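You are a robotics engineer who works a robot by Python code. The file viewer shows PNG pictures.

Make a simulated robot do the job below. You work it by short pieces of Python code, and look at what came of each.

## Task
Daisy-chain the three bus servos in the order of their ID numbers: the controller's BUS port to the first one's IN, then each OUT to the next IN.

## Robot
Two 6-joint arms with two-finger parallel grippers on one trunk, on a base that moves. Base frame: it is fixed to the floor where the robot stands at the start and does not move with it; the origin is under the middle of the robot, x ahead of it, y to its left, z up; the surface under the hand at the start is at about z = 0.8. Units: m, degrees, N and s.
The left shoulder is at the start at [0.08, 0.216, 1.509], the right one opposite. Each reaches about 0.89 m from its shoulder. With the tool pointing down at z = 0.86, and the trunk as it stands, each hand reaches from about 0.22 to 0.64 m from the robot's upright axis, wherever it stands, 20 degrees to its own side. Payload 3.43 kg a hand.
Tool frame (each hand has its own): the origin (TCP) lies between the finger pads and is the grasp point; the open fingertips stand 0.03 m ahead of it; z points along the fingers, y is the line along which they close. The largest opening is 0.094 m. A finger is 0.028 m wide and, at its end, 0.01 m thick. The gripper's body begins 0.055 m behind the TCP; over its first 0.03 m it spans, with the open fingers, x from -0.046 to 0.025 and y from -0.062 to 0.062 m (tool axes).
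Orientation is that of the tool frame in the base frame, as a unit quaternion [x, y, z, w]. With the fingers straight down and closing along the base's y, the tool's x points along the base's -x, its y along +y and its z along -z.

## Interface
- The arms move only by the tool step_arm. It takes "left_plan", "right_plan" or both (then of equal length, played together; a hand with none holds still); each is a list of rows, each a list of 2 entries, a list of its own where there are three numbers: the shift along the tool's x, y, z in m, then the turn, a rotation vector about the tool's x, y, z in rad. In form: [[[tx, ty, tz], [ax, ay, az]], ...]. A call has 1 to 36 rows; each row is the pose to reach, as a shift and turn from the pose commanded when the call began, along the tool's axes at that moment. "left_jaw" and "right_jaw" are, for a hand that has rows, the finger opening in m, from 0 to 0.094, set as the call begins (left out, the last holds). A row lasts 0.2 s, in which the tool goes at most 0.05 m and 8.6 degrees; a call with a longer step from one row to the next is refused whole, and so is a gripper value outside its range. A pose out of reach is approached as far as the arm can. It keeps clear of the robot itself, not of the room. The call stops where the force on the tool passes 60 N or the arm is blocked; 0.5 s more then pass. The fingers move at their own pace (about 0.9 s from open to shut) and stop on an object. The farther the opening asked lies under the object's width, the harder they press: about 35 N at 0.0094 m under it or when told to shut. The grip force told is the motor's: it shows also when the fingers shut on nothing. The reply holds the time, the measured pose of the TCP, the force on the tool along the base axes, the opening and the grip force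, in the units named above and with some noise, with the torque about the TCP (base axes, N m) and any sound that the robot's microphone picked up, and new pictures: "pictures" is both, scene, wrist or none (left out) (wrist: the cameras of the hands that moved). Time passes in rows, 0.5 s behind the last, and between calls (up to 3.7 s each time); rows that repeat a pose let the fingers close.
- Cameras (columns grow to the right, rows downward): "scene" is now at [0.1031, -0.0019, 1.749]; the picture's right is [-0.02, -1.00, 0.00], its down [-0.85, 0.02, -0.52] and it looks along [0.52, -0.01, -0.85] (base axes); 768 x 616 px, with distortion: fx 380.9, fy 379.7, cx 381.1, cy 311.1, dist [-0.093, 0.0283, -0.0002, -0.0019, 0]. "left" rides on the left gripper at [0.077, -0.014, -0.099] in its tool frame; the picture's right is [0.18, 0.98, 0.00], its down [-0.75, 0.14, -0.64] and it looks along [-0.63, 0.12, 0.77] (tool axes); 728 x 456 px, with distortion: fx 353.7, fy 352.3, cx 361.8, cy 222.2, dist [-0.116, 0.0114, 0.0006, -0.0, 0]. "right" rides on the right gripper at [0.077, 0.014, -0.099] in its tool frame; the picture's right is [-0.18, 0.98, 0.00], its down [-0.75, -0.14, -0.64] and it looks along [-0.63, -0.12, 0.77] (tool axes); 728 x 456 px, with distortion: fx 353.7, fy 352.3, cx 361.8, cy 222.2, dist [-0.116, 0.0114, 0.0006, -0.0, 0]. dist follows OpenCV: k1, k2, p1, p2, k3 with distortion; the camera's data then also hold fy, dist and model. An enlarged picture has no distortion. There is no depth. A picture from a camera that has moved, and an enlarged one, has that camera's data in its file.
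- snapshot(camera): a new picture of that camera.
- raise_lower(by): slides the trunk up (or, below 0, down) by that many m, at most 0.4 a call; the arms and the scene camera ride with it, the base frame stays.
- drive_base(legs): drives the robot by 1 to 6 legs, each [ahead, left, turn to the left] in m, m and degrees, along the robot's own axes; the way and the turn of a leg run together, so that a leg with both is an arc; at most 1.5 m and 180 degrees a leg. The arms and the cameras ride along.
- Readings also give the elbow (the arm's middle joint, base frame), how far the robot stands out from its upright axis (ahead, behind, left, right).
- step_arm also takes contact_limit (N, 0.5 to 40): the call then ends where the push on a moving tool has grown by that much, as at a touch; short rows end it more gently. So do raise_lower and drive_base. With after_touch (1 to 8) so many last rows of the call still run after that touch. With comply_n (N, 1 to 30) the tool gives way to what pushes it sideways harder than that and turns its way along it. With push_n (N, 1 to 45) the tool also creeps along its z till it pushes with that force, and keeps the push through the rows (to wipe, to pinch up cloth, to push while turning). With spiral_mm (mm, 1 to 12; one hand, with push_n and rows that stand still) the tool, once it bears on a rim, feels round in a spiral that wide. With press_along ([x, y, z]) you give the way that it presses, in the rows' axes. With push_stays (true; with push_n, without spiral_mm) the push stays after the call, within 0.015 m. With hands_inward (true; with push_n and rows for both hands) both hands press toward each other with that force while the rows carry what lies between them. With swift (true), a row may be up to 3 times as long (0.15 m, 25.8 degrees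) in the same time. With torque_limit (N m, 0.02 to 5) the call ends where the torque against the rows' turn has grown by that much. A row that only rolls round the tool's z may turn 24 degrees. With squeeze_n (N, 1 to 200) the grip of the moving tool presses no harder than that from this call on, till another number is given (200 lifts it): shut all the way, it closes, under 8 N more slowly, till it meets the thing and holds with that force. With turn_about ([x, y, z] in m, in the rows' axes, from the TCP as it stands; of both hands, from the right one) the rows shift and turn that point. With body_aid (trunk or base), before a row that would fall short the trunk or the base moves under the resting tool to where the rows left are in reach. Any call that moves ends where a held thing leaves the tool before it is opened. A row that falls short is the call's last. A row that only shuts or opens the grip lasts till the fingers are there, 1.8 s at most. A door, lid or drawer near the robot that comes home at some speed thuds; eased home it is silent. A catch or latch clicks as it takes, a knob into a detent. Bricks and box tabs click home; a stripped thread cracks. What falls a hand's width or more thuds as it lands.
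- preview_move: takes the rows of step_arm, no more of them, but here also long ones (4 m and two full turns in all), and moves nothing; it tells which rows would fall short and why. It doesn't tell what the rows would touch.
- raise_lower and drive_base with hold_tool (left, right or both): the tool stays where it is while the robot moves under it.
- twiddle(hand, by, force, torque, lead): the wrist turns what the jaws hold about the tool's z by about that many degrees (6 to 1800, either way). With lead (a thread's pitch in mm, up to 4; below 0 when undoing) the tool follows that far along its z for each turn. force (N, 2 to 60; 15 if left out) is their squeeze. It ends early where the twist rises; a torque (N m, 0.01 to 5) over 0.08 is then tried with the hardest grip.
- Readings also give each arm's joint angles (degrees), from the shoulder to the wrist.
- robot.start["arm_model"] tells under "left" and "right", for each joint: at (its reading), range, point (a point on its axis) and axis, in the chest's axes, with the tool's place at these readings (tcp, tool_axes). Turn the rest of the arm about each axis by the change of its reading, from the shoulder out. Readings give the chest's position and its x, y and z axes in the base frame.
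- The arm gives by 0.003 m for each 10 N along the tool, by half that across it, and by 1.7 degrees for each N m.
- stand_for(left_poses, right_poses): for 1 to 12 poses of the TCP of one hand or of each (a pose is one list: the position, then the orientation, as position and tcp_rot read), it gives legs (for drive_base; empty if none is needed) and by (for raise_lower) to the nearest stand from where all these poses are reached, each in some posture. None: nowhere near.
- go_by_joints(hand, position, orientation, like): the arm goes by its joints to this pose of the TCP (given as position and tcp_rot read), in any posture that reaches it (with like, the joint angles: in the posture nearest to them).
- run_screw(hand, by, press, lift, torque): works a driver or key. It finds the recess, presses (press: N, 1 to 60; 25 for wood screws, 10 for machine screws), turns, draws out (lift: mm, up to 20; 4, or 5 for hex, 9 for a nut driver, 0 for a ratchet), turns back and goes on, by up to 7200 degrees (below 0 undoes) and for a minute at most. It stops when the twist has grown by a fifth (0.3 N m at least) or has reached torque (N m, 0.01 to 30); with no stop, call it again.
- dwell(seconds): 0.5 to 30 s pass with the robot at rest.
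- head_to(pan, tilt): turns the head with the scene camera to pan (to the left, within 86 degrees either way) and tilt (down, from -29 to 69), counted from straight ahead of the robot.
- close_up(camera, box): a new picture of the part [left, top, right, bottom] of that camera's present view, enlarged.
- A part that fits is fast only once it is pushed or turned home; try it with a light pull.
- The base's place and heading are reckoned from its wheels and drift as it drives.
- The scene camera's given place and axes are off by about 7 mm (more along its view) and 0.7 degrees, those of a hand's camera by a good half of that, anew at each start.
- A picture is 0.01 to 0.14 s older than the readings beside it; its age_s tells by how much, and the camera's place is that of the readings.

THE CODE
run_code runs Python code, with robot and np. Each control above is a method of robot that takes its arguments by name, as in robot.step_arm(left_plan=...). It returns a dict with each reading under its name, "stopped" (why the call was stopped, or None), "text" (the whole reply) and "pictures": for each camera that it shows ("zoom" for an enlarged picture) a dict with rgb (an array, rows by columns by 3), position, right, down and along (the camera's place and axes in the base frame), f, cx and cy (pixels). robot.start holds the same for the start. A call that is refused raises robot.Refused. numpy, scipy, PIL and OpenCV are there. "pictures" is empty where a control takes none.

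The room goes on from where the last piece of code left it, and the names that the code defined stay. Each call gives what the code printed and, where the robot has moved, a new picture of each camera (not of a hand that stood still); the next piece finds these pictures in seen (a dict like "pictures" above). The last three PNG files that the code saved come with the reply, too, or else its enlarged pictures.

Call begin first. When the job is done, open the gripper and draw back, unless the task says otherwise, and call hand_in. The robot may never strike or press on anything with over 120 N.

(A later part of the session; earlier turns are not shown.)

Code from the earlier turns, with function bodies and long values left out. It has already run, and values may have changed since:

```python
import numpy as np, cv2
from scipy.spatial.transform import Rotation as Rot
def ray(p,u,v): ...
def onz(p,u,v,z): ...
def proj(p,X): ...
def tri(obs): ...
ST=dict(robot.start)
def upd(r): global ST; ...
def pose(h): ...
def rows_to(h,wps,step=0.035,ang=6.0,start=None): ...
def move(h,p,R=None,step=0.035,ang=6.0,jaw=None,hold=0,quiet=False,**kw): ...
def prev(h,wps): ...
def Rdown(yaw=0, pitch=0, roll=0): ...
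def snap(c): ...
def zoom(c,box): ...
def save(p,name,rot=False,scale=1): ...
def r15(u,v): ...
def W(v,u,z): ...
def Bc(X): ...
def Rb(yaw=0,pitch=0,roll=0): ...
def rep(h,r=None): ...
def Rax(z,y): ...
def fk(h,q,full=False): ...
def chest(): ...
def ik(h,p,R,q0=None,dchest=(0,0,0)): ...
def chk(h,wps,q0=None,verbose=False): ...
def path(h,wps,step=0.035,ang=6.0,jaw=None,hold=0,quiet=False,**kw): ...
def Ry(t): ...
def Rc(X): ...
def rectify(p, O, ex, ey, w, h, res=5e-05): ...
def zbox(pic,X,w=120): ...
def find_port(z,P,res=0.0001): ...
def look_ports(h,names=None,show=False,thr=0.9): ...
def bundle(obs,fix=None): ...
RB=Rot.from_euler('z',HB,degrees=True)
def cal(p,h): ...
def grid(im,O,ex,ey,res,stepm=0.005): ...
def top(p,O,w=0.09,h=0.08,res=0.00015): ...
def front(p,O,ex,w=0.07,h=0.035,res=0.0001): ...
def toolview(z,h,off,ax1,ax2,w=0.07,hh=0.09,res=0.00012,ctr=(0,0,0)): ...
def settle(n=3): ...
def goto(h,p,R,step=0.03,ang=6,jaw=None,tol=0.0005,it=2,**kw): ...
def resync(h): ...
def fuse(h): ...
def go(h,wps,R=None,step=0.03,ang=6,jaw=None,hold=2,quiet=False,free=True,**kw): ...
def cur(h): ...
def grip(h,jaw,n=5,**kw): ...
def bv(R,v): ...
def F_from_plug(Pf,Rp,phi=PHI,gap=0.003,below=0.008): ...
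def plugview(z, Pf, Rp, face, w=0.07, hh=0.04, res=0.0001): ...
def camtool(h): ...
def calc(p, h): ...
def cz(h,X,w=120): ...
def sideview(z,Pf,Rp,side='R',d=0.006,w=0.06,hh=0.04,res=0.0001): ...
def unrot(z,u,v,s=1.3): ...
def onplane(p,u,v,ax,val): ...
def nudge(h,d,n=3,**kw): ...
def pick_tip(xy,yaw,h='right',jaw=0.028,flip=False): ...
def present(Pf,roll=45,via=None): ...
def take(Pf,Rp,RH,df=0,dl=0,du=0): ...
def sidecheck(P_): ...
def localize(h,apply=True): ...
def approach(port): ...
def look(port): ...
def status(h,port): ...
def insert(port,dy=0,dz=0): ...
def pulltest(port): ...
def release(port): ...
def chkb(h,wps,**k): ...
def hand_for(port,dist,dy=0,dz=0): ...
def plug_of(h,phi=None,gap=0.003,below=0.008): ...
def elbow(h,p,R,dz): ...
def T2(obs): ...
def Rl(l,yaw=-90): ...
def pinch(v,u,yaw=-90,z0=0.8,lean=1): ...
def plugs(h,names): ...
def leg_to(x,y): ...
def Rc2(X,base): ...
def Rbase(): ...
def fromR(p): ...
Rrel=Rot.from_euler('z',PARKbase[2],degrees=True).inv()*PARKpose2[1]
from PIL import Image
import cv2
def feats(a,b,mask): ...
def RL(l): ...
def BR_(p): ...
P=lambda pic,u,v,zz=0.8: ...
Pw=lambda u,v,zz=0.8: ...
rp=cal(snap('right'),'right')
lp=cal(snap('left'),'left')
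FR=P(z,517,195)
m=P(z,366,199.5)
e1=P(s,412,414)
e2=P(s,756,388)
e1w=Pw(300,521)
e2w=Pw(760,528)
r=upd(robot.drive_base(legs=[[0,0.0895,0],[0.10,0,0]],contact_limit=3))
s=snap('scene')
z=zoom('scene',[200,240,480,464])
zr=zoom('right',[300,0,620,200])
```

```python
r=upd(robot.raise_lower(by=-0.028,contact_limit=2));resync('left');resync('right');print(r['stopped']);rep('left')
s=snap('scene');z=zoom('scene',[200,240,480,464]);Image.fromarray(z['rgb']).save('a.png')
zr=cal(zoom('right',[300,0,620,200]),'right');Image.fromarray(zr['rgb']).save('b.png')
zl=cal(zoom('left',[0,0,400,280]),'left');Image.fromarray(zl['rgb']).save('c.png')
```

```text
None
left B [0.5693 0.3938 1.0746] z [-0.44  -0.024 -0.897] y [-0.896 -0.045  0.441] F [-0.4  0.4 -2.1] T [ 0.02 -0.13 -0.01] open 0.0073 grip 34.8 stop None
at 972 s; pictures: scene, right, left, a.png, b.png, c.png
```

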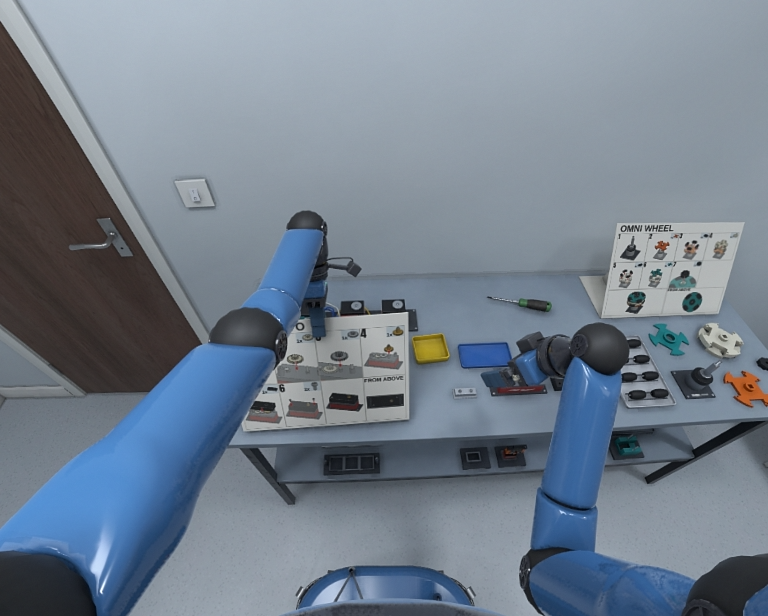

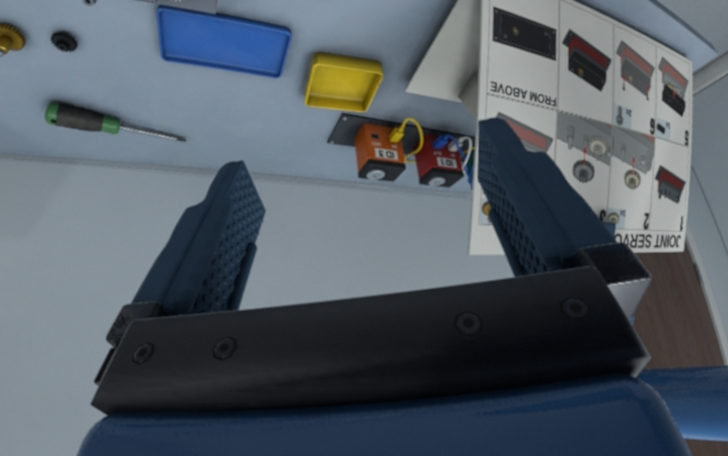

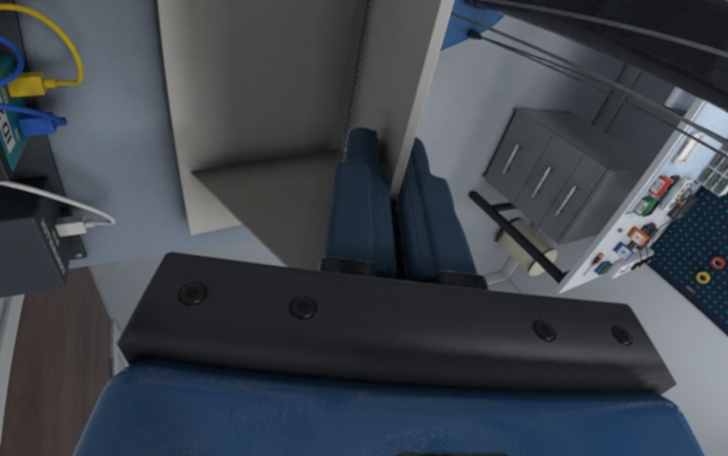

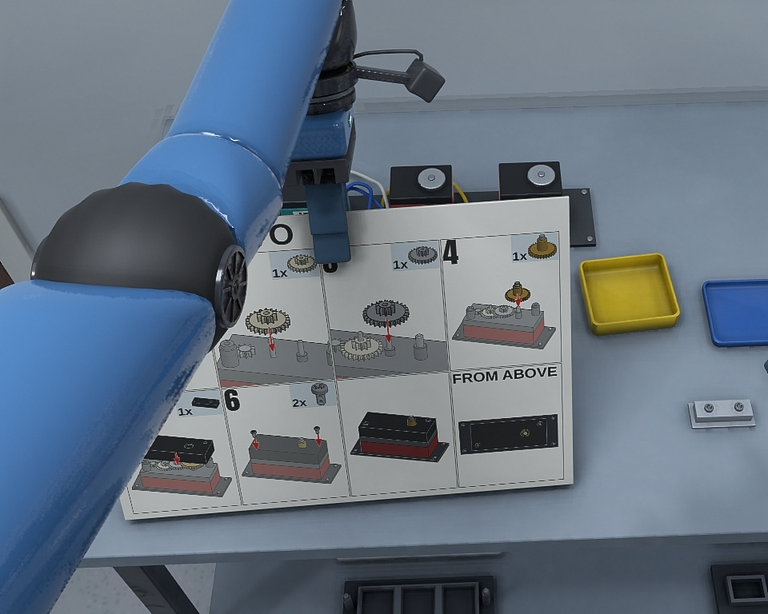

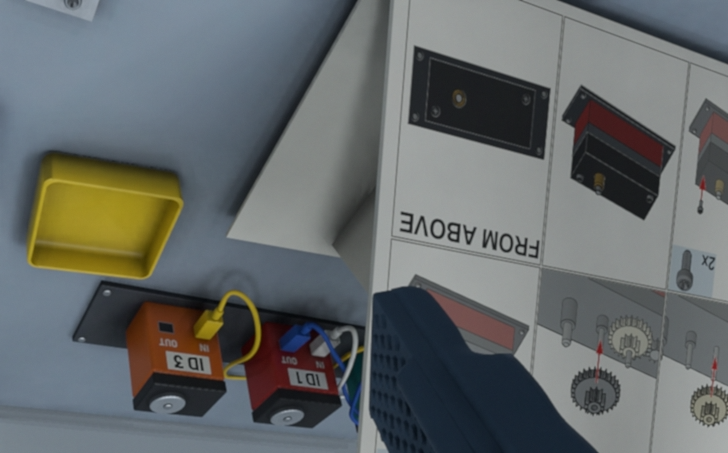

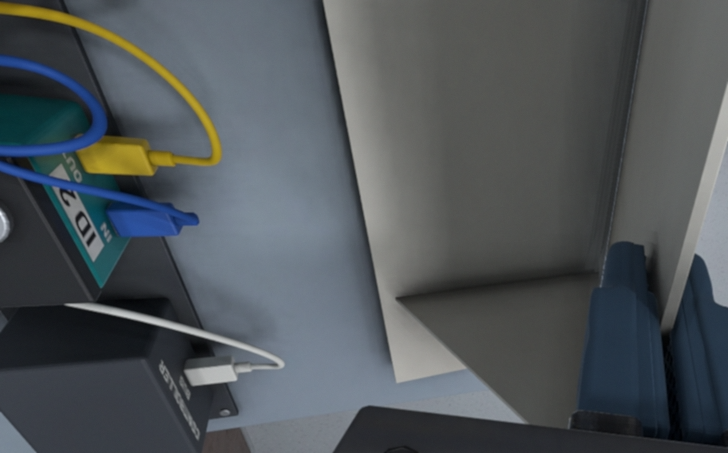

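```python
Rq=Rot.from_euler('z',-3.7,degrees=True)
Q=lambda pic,u,v,zz: Rq.apply(Rc(onz(pic,u,v,zz)))
print('scene: railFR',Q(z,595,246,0.8),'BR',Q(z,573,484,0.815),'BL',Q(z,125,519,0.815))
print('right: railFR',Q(zr,101,280,0.804),'foot',Q(zr,227,236,0.829),'yellow',Q(zr,238,291,0.83), 'tray',Q(zr,185,200,0.825))
print('left: railFL',Q(zl,238,414,0.804),'foot',Q(zl,396,382,0.829),Q(zl,325,2,0.829),'yellow',Q(zl,220,155,0.83),'white',Q(zl,285,364,0.83))
s0=robot.start['pictures']['scene']
print('start: railFR',Bc(onz(s0,407,288,0.8)),'BR',Bc(onz(s0,369,347,0.8)), 'foot BR',Bc(onz(s0,384,292,0.803)))
im=Image.fromarray(s0['rgb']).crop((220,200,460,380)).resize((1200,900),Image.BICUBIC);im.save('a.png')
```

```text
scene: railFR [ 0.8043 -0.1616  0.8   ] BR [ 0.5135 -0.1037  0.815 ] BL [0.5046 0.3151 0.815 ]
right: railFR [ 0.7987 -0.1497  0.804 ] foot [ 0.7019 -0.0888  0.829 ] yellow [ 0.7547 -0.0515  0.83  ] tray [ 0.6823 -0.1299  0.825 ]
left: railFL [0.8166 0.3576 0.804 ] foot [0.6996 0.3261 0.829 ] [0.7039 0.0693 0.829 ] yellow [0.766  0.1454 0.83  ] white [0.7697 0.2919 0.83  ]
start: railFR [0.7555 0.1641 0.8   ] BR [0.5309 0.209  0.8   ] foot BR [0.7178 0.2255 0.803 ]
at 972 s; pictures: a.png
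```

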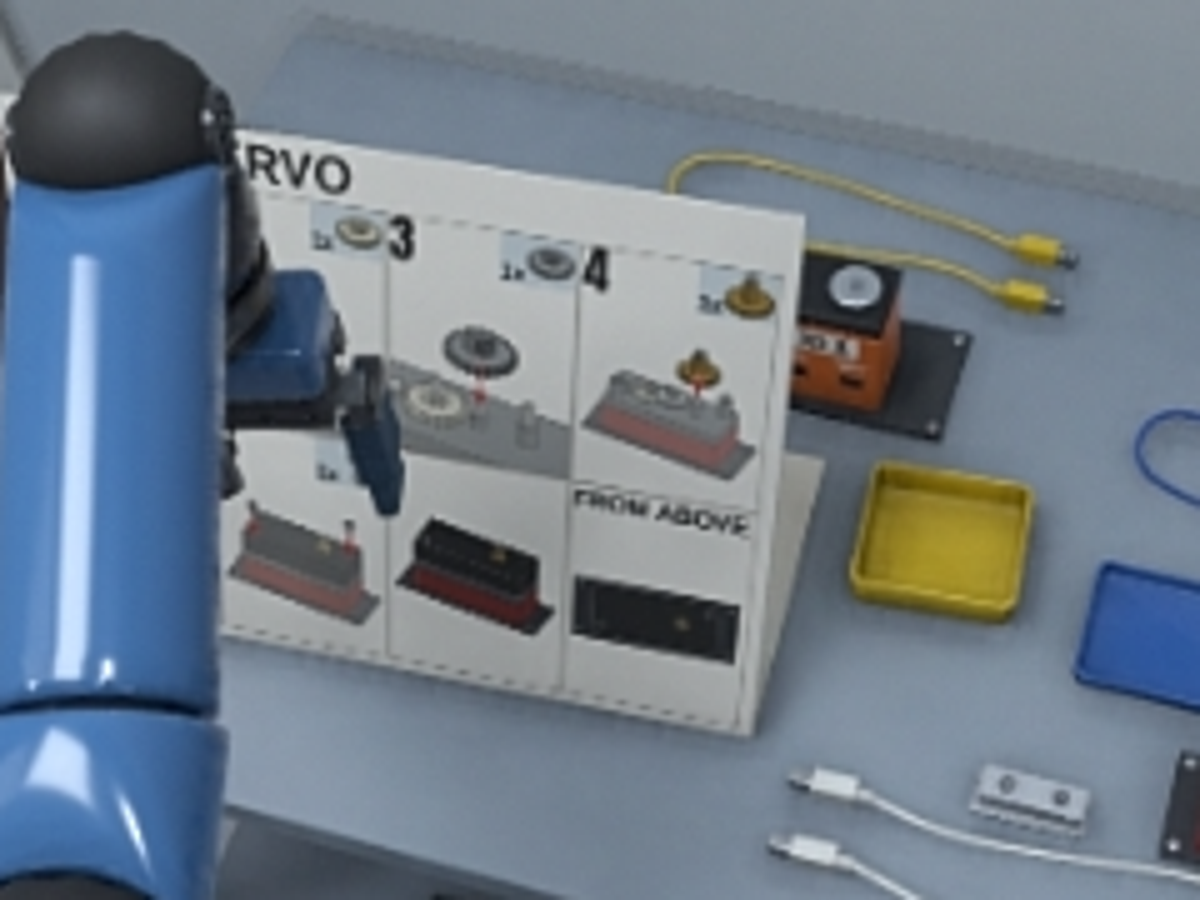

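```python
r=upd(robot.drive_base(legs=[[0.040,0.002,0]],contact_limit=2))
print(r['stopped'],ST['robot x, y, heading']); resync('left');resync('right');rep('left')
s=snap('scene');z=zoom('scene',[200,240,480,464]);Image.fromarray(z['rgb']).save('a.png')
zr=cal(zoom('right',[300,0,620,200]),'right');Image.fromarray(zr['rgb']).save('b.png')
zl=cal(zoom('left',[0,0,400,280]),'left');Image.fromarray(zl['rgb']).save('c.png')
```

```text
None [0.0681, 0.2602, -21.5]
left B [0.6091 0.3946 1.0754] z [-0.439 -0.022 -0.898] y [-0.897 -0.045  0.44 ] F [ 0.6 -0.1 -2.5] T [-0.01 -0.13 -0.01] open 0.0073 grip 35.0 stop None
at 974 s; pictures: scene, right, left, a.png, b.png, c.png
```

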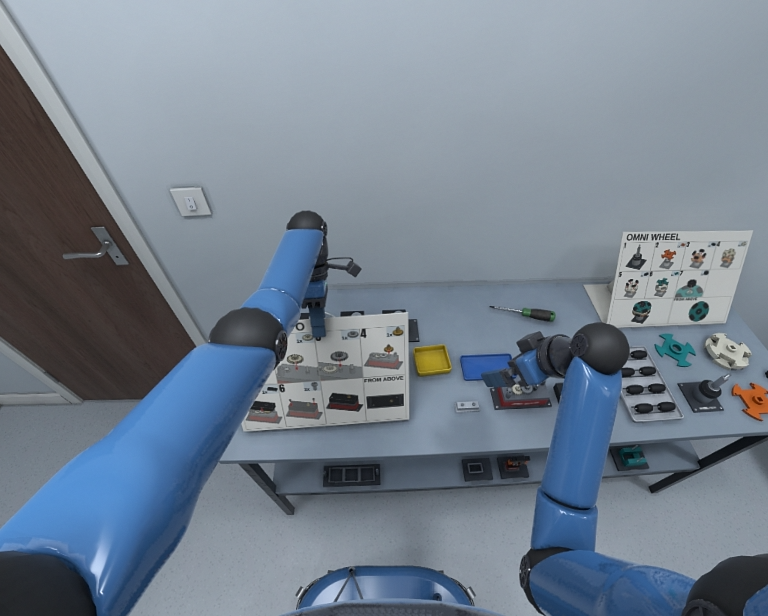

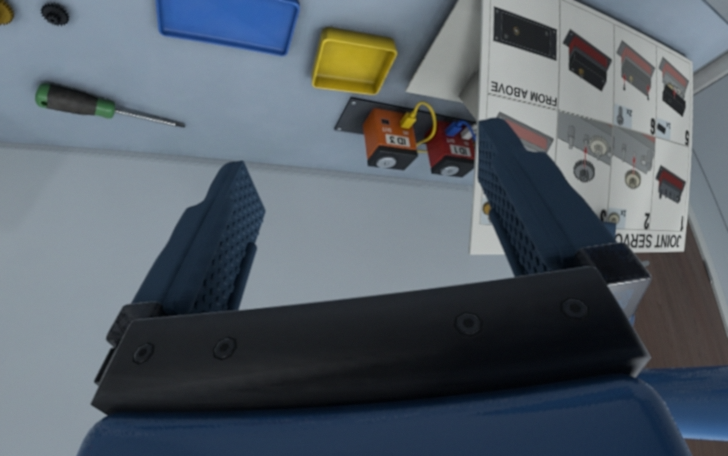

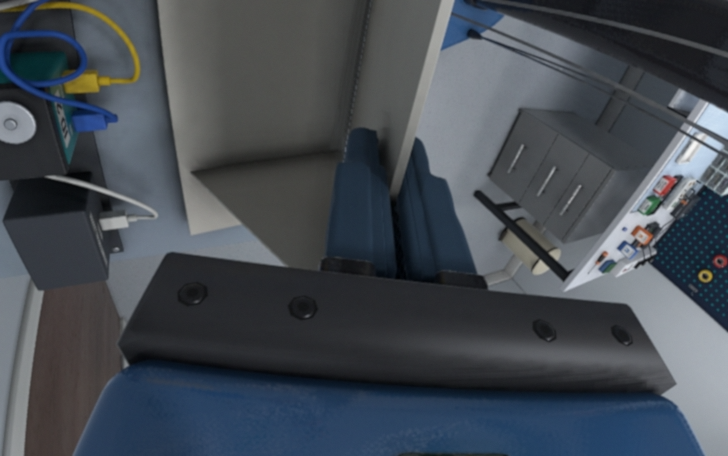

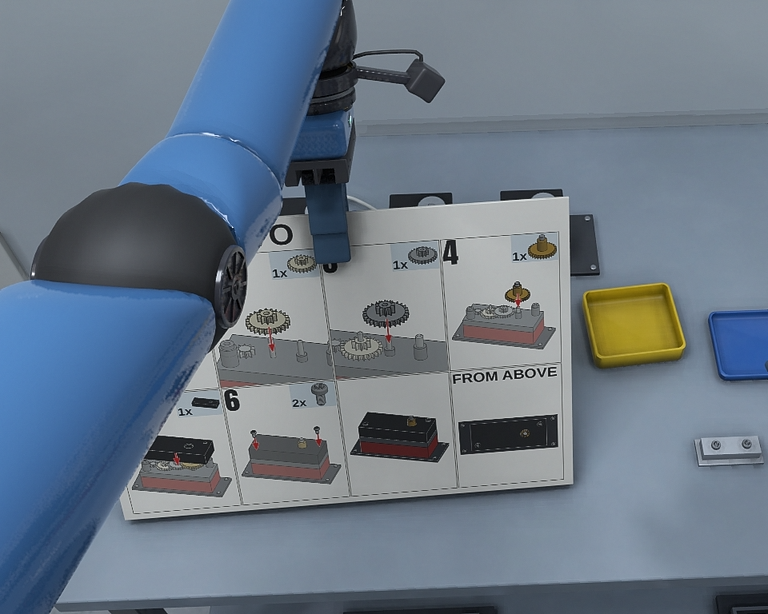

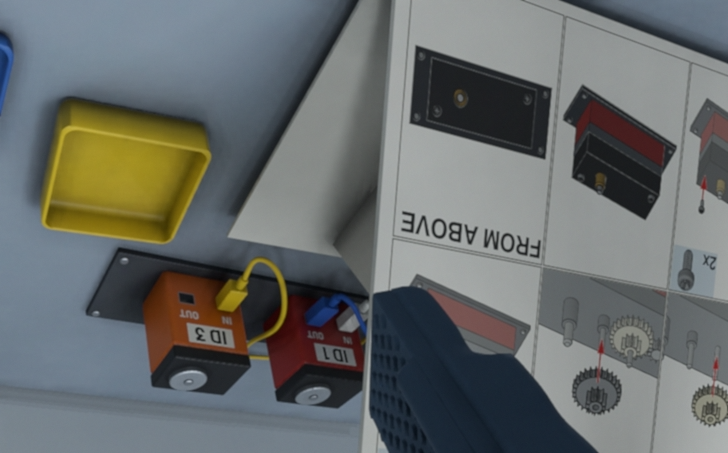

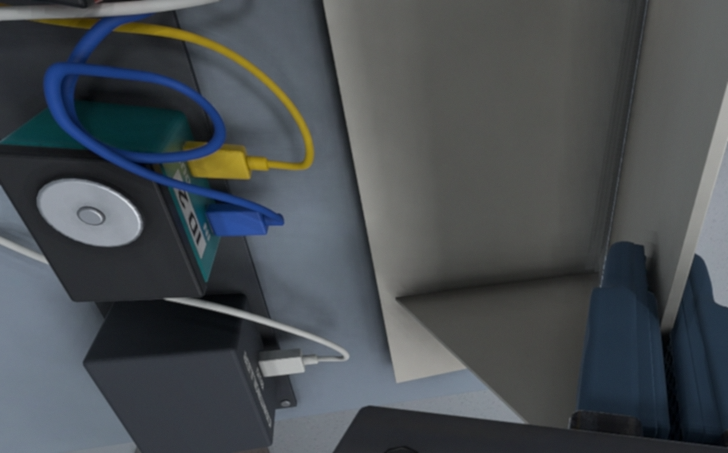

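```python
r=upd(robot.raise_lower(by=-0.012,contact_limit=2.0));resync('left');resync('right');print(r['stopped']);rep('left')
for i in range(6):
    upd(robot.dwell(seconds=0.8));f=ST['left_mean force'];print(f,pose('left')[0][2])
    if f[2]>-1.2: break
    r=upd(robot.raise_lower(by=-0.002,contact_limit=2.5));print(r['stopped'])
resync('left');resync('right');rep('left')
```

```text
the force on the tool changed by as much as was asked; the commanded pose is now the measured one
left B [0.6109 0.3951 1.0663] z [-0.441 -0.021 -0.897] y [-0.896 -0.045  0.441] F [ 0.6 -1.1 -3. ] T [ 0.   -0.13 -0.01] open 0.0073 grip 34.6 stop the force on the tool changed by as much as was asked; the commanded pose is now the measured one
[-0.2, -0.08, -2.7] 1.0662
the force on the tool changed by as much as was asked; the commanded pose is now the measured one
[-0.3, 0.37, -1.82] 1.0654
the force on the tool changed by as much as was asked; the commanded pose is now the measured one
[-0.1, 0.1, -1.8] 1.0653
the force on the tool changed by as much as was asked; the commanded pose is now the measured one
[-0.44, 0.15, -2.26] 1.0657
the force on the tool changed by as much as was asked; the commanded pose is now the measured one
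[-0.09, 0.02, -2.12] 1.0656
the force on the tool changed by as much as was asked; the commanded pose is now the measured one
[-0.38, 0.02, -1.87] 1.0652
the force on the tool changed by as much as was asked; the commanded pose is now the measured one
left B [0.6122 0.394  1.064 ] z [-0.446 -0.025 -0.895] y [-0.894 -0.043  0.446] F [ 0.2  0.1 -1.3] T [-0.01  0.05 -0.01] open 0.0073 grip 35.1 stop the force on the tool changed by as much as was asked; the commanded pose is now the measured one
at 986 s; pictures: scene, right, left
```

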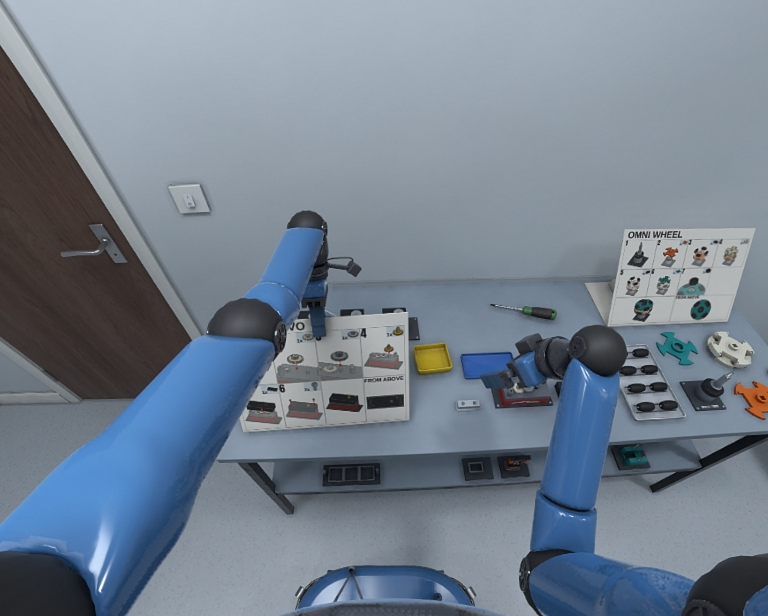

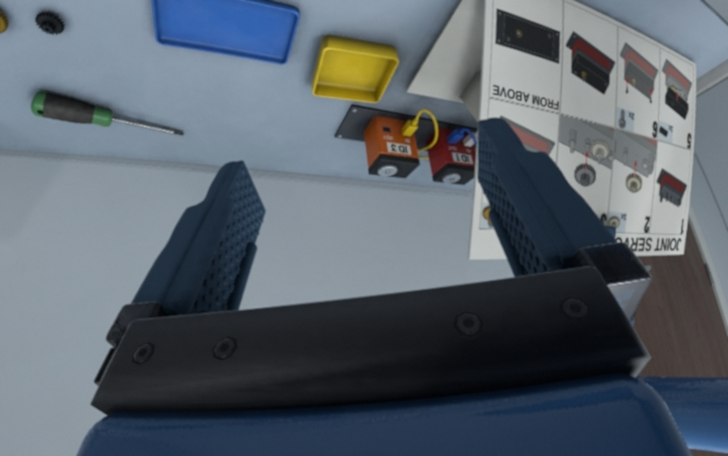

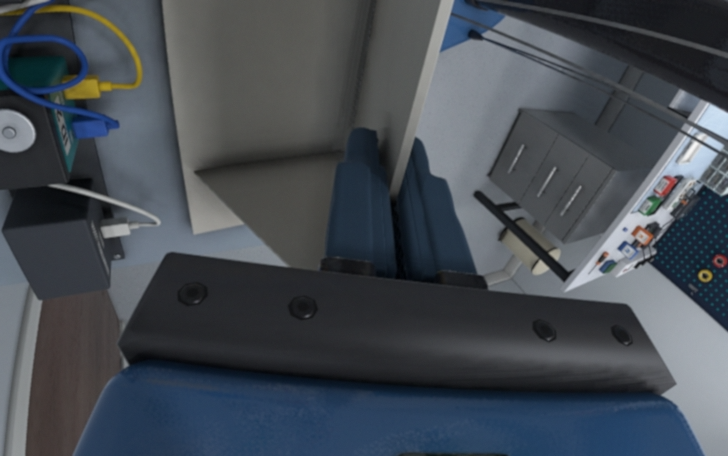

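```python
r=upd(robot.raise_lower(by=-0.002));resync('left');resync('right')
upd(robot.dwell(seconds=0.8));print(ST['left_mean force']);rep('left')
for j in [0.013,0.02,0.028,0.036,0.05]:
    r=grip('left',j,3)
    if 'heard' in r: print(r['heard'])
```

```text
[0.96, -0.04, 1.77]
left B [0.6132 0.3935 1.0639] z [-0.449 -0.023 -0.893] y [-0.892 -0.044  0.449] F [ 0.5 -0.1  1.7] T [-0.05  0.07  0.03] open 0.0073 grip 34.9 stop None
left B [0.6136 0.3935 1.0635] z [-0.449 -0.023 -0.893] y [-0.892 -0.044  0.449] F [0.6 0.1 0.1] T [0.02 0.02 0.  ] open 0.0134 grip 0.1 stop None
left B [0.613  0.3936 1.064 ] z [-0.449 -0.023 -0.893] y [-0.892 -0.044  0.449] F [ 1.2  0.5 -0.3] T [ 0.01 -0.01 -0.01] open 0.0204 grip 0.5 stop None
left B [0.6135 0.3933 1.063 ] z [-0.45  -0.024 -0.893] y [-0.892 -0.044  0.45 ] F [ 0.2 -0.  -1. ] T [0.   0.02 0.03] open 0.0288 grip 0.3 stop None
left B [0.613  0.3933 1.0635] z [-0.45  -0.024 -0.893] y [-0.892 -0.044  0.45 ] F [ 0.3 -0.8 -0.4] T [-0.02  0.02  0.  ] open 0.037 grip 0.4 stop None
left B [0.6127 0.3936 1.0641] z [-0.45  -0.024 -0.893] y [-0.892 -0.044  0.45 ] F [-0.7  0.6 -0.9] T [ 0.03 -0.02  0.01] open 0.0497 grip 0.1 stop None
at 994 s; pictures: scene, left
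```

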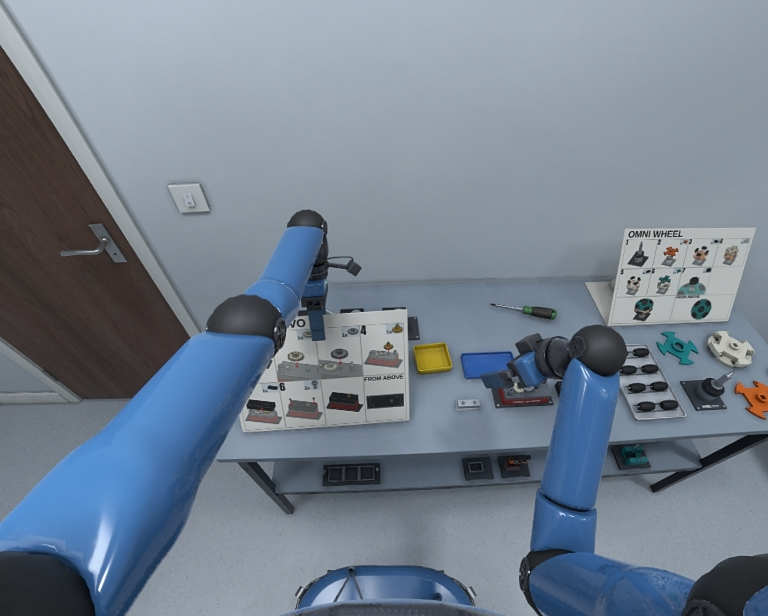

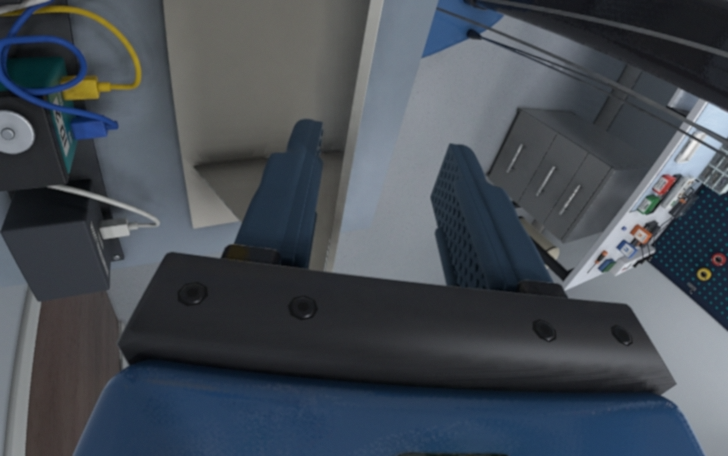

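```python
resync('left')
p,R=pose('left');p2=p+R.apply([0,-0.004,-0.034])
print(ik('left',p2,R),ST['left_joint angles'],ST['chest position'],Rc(p2))
r=go('left',Bc(p2),R,step=0.004,contact_limit=3)
print(Rc(pose('left')[0]),ST['left_joint angles'],ST['trunk travel left (down, up)'])
```

```text
(array([  -5.,   68.,    0.,   12.,    5., -106.,  100.]), 0.026) [-5.2, 60.4, 0.0, 23.1, 4.9, -109.8, 100.7] [0.0678, 0.2613, 1.4661] [0.6492 0.1494 1.0927]
  !! off track left [-0.0088  0.0016 -0.0123] 6.17193581325591e-15
t: 995.7
left_position: [0.7193, 0.1657, 1.0804]
left_tcp_rot: [-0.581, 0.78, 0.185, -0.139]
left_ft_force: [-0.3, 0.0, -0.8]
left_ft_torque: [0.01, -0.06, -0.05]
left_opening: 0.0497
left_gripper_for
left B [0.6228 0.3962 1.0804] z [-0.45  -0.024 -0.893] y [-0.892 -0.044  0.45 ] F [-0.3 -0.1 -0.8] T [ 0.03 -0.05 -0.05] open 0.0497 grip 0.1 stop None
[0.6404 0.1507 1.0804] [-5.0, 66.6, 0.0, 13.6, 4.7, -106.4, 100.2] [-0.798, 0.042]
at 996 s; pictures: scene, left
```

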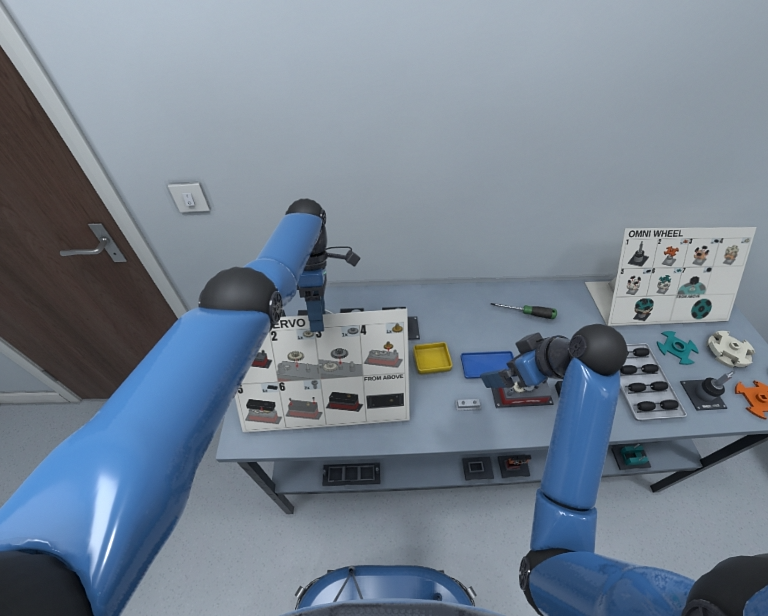

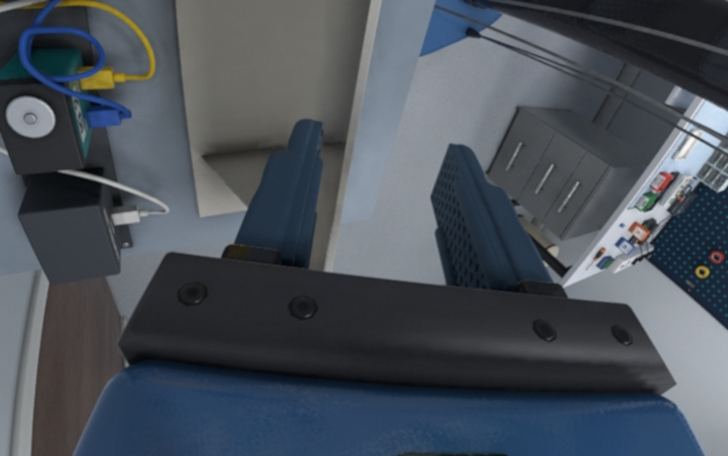

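```python
grip('left',0.09,5)
r=upd(robot.raise_lower(by=0.04,contact_limit=2.5));resync('left');resync('right');print(r['stopped']);rep('left')
print(Rc(pose('left')[0]),ST['left_joint angles'],ST['trunk travel left (down, up)'])
for l,x,zz in [(26,0.635,1.14),(20,0.645,1.14),(15,0.655,1.14),(10,0.66,1.14),(5,0.655,1.14),(0,0.645,1.14),(-5,0.63,1.15),(-15,0.60,1.17),(-25,0.56,1.19)]:
    print(l,x,zz,ik('left',BR_([x,0.152,zz]),Rbase()*Rrel*Rot.from_euler('x',l-26.3,degrees=True)),ik('left',BR_([x,0.152,zz]),Rbase()*Rrel*Rot.from_euler('x',26.3-l,degrees=True))[1])
```

```text
left B [0.622  0.3952 1.0814] z [-0.448 -0.025 -0.894] y [-0.892 -0.044  0.449] F [ 0.2 -0.2  0. ] T [ 0.02 -0.02 -0.03] open 0.0895 grip 0.0 stop None
None
left B [0.6232 0.3953 1.122 ] z [-0.45  -0.024 -0.893] y [-0.892 -0.044  0.45 ] F [-0.2 -0.5  0. ] T [-0.02 -0.02  0.01] open 0.0895 grip 0.1 stop None
[0.6409 0.1498 1.122 ] [-5.0, 66.5, 0.0, 14.1, 4.7, -106.9, 100.2] [-0.838, 0.002]
26 0.635 1.14 (array([  -5.,   73.,    0.,    2.,    5., -103.,  100.]), 0.028) 0.028
20 0.645 1.14 (array([  -4.,   69.,    0.,   12.,    6., -110.,  100.]), 0.069) 0.033
15 0.655 1.14 (array([  -4.,   69.,    0.,   12.,    6., -112.,  100.]), 0.164) 0.008
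10 0.66 1.14 (array([  -4.,   69.,    0.,   12.,    7., -114.,  101.]), 0.241) 0.0
5 0.655 1.14 (array([  -4.,   69.,    0.,   10.,    8., -115.,  101.]), 0.285) 0.0
0 0.645 1.14 (array([  -3.,   71.,    0.,    6.,    9., -115.,  101.]), 0.314) 0.0
-5 0.63 1.15 (array([  -3.,   72.,    0.,    2.,   10., -115.,  101.]), 0.329) 0.0
-15 0.6 1.17 (array([  -3.,   71.,    0.,    2.,   12., -115.,  103.]), 0.456) 0.0
-25 0.56 1.19 (array([  -3.,   69.,    0.,    2.,   16., -115.,  105.]), 0.654) 0.0
at 1001 s; pictures: scene, right, left
```

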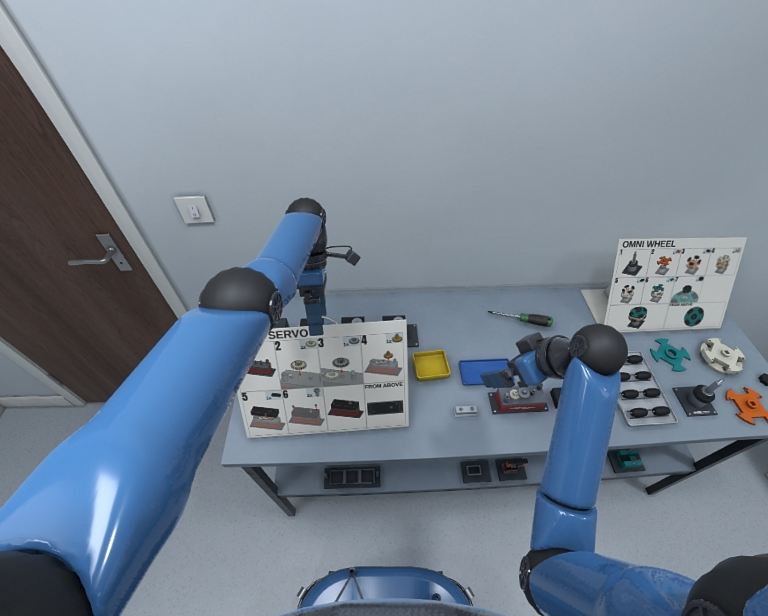

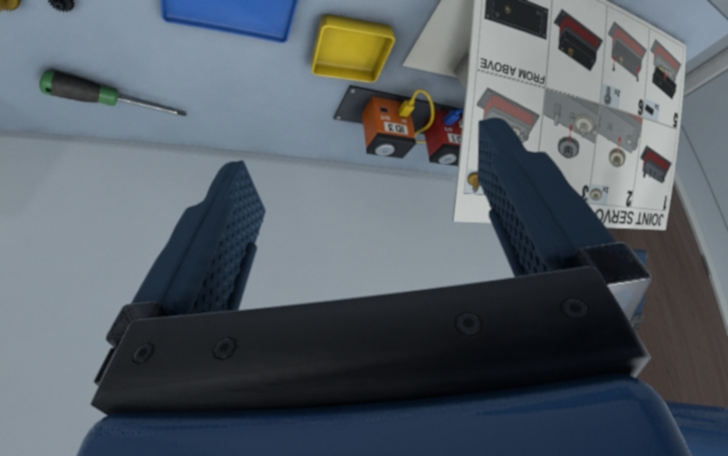

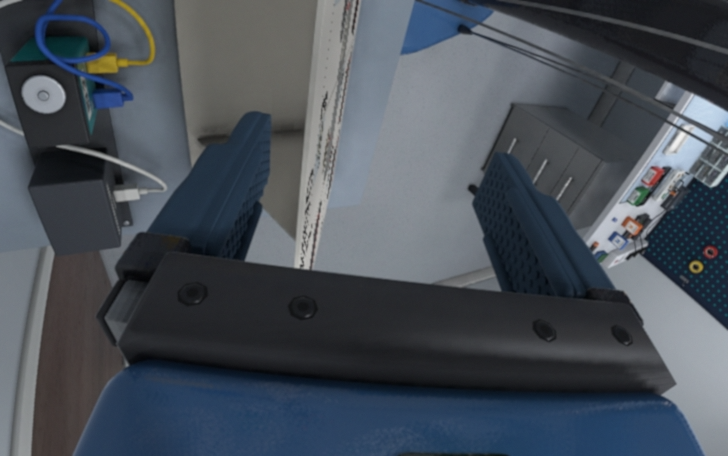

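```python
RL2=lambda l: Rbase()*Rrel*Rot.from_euler('x',26.3-l,degrees=True)
wps=[([0.647,0.151,1.124],20),([0.656,0.151,1.128],15),([0.663,0.151,1.136],10),([0.665,0.151,1.145],4),([0.67,0.151,1.16],-5),([0.68,0.151,1.18],-15),([0.70,0.151,1.19],-25)]
for p,l in wps: print(ik('left',BR_(p),RL2(l)))
r=go('left',[(fromR(np.array(p)),RL2(l)) for p,l in wps],step=0.01,ang=2.5,contact_limit=3)
print(Rc(pose('left')[0]),ST['left_joint angles'])
```

```text
(array([  -5.,   56.,    0.,   39.,    4., -114.,  101.]), 0.0)
(array([  -5.,   53.,    0.,   45.,    3., -113.,  101.]), 0.0)
(array([  -5.,   51.,    0.,   52.,    2., -113.,  101.]), 0.0)
(array([  -6.,   47.,    0.,   62.,    1., -113.,  102.]), 0.0)
(array([  -6.,   43.,    0.,   73.,   -1., -110.,  101.]), 0.0)
(array([  -7.,   40.,    0.,   81.,   -3., -106.,  101.]), 0.0)
(array([ -8.,  37.,   0.,  85.,  -5., -98., 101.]), 0.0)
left B [0.6809 0.3936 1.1894] z [ 0.424  0.025 -0.905] y [-0.904 -0.054 -0.425] F [-0.  -0.9  0.3] T [0. 0. 0.] open 0.0895 grip 0.0 stop None
[0.6986 0.1502 1.1894] [-7.8, 36.9, 0.0, 84.8, -5.6, -97.0, 101.3]
at 1006 s; pictures: scene, left
```

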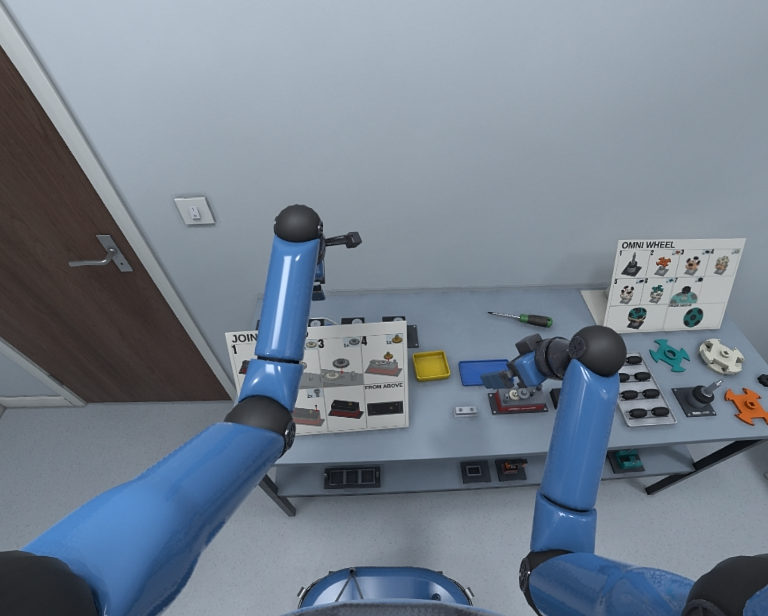

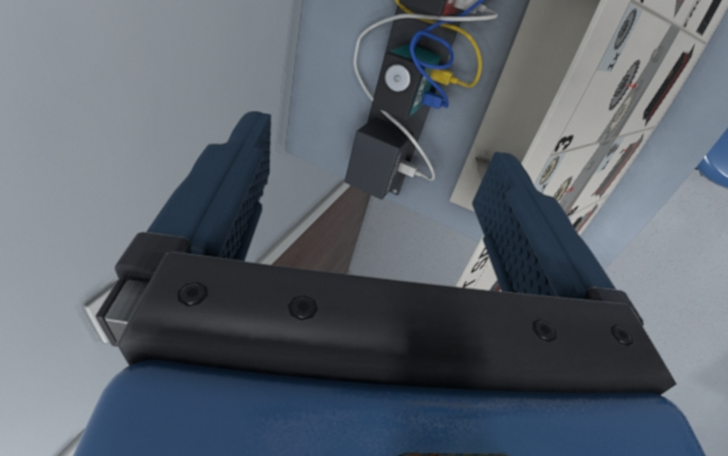

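```python
z1=zoom('left',[340,0,560,200]);Image.fromarray(z1['rgb']).rotate(-90,expand=True).save('a.png')
r=go('left',fromR(np.array([0.70,0.0,1.19])),RL2(-25),step=0.02,contact_limit=3)
z2=zoom('left',[330,0,590,200]);Image.fromarray(z2['rgb']).rotate(-90,expand=True).save('b.png')
z3=zoom('right',[330,70,480,170]);Image.fromarray(z3['rgb']).rotate(180).save('c.png')
```

```text
left B [0.6751 0.2419 1.1883] z [ 0.426  0.024 -0.904] y [-0.903 -0.053 -0.427] F [ 0.7  0.7 -0.3] T [ 0.02 -0.   -0.03] open 0.0895 grip 0.1 stop None
at 1013 s; pictures: scene, left, a.png, b.png, c.png
```

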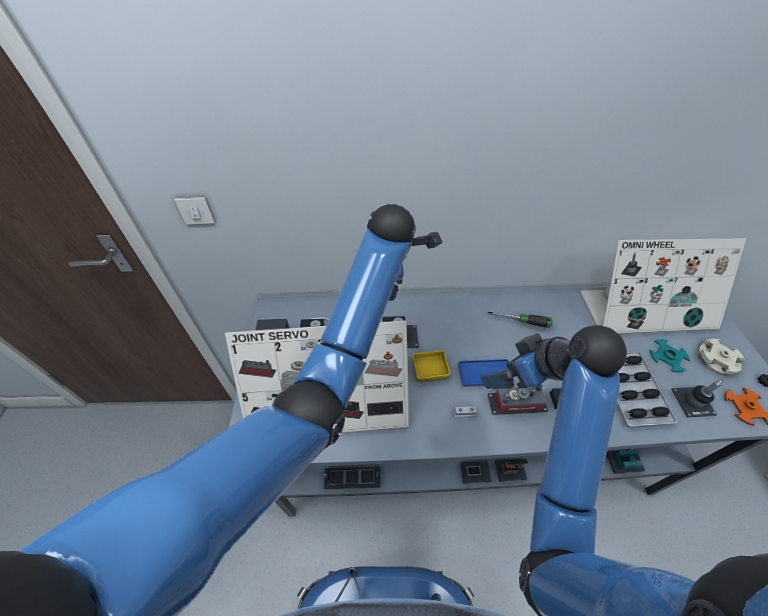

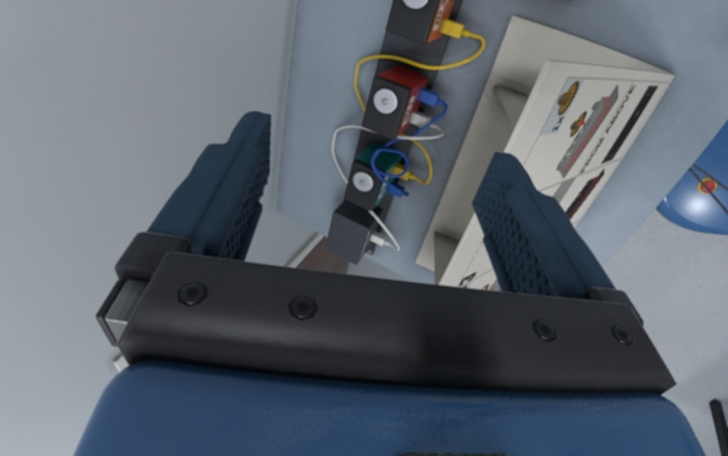

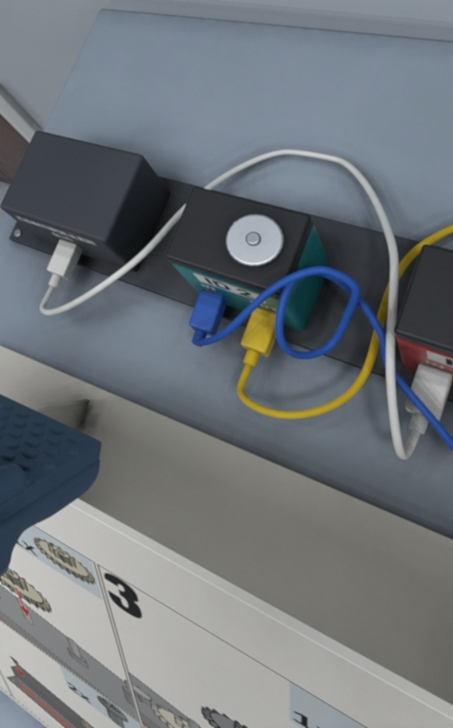

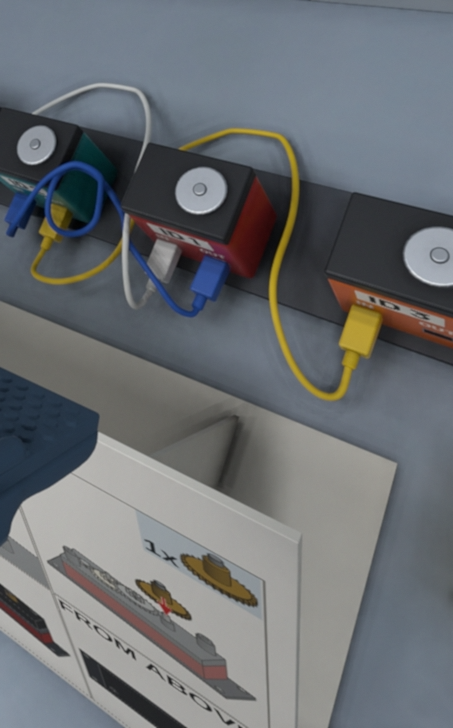

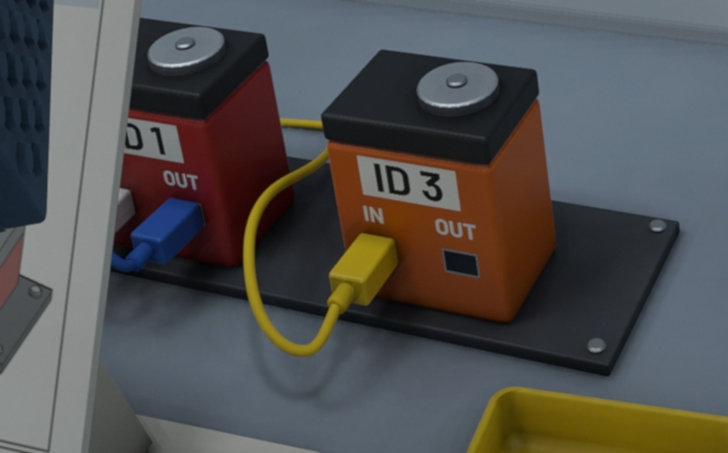

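```python
r=upd(robot.drive_base(legs=[[-0.15,0,0]],contact_limit=4));resync('left');resync('right');print(r['stopped'],ST['robot x, y, heading'])
wps=[([0.60,0.15,1.20],-25),([0.47,0.36,1.20],-25)]
for p,l in wps: print(ik('left',BR_(p),RL2(l)))
r=go('left',[(fromR(np.array(p)),RL2(l)) for p,l in wps],step=0.03,jaw=0.094)
s=snap('scene')
def ortho(pic,T,zz=0.8):
    vs=np.linspace(1.0,0.35,520);us=np.linspace(0.75,-0.75,1200)
    U,V=np.meshgrid(us,vs);X=T(np.stack([V.ravel(),U.ravel(),np.full(U.size,zz)],1))
    d=X-np.array(pic['position']);x=d@pic['right']/(d@pic['along']);y=d@pic['down']/(d@pic['along'])
    k1,k2,p1,p2,k3=pic['dist'];r2=x*x+y*y;f=1+k1*r2+k2*r2*r2
    xd=x*f+2*p1*x*y+p2*(r2+2*x*x);yd=y*f+p1*(r2+2*y*y)+2*p2*x*y
    return cv2.remap(pic['rgb'],(xd*pic['f']+pic['cx']).reshape(U.shape).astype(np.float32),(yd*pic['fy']+pic['cy']).reshape(U.shape).astype(np.float32),cv2.INTER_CUBIC)
z=zoom('scene',[220,240,500,464]);Image.fromarray(z['rgb']).save('a.png')
o0=ortho(s0,lambda X:RB.apply(X));o1=ortho(s,lambda X:RB.apply(X))
Image.fromarray(np.vstack([o0,o1])).save('b.png')
```

```text
None [-0.0712, 0.3171, -21.4]
(array([  -9.,   24.,    0.,  109.,   -6., -109.,  101.]), 0.0)
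(array([  25.,   10.,    0.,  131.,    9., -115.,   77.]), 0.037)
  !! off track left [ 0.0406 -0.0744 -0.003 ] 0.6019109780964406
t: 1019.9
left_position: [0.5112, 0.3971, 1.197]
left_tcp_rot: [-0.587, 0.779, -0.178, 0.131]
left_ft_force: [0.7, 0.5, -0.2]
left_ft_torque: [0.01, 0.02, -0.02]
left_opening: 0.0936
left_gripper_forc
left B [0.3494 0.5449 1.197 ] z [ 0.431  0.021 -0.902] y [-0.901 -0.056 -0.431] F [ 0.5  0.7 -0.2] T [ 0.    0.02 -0.02] open 0.0936 grip 0.0 stop None
at 1020 s; pictures: scene, right, left, a.png, b.png
```

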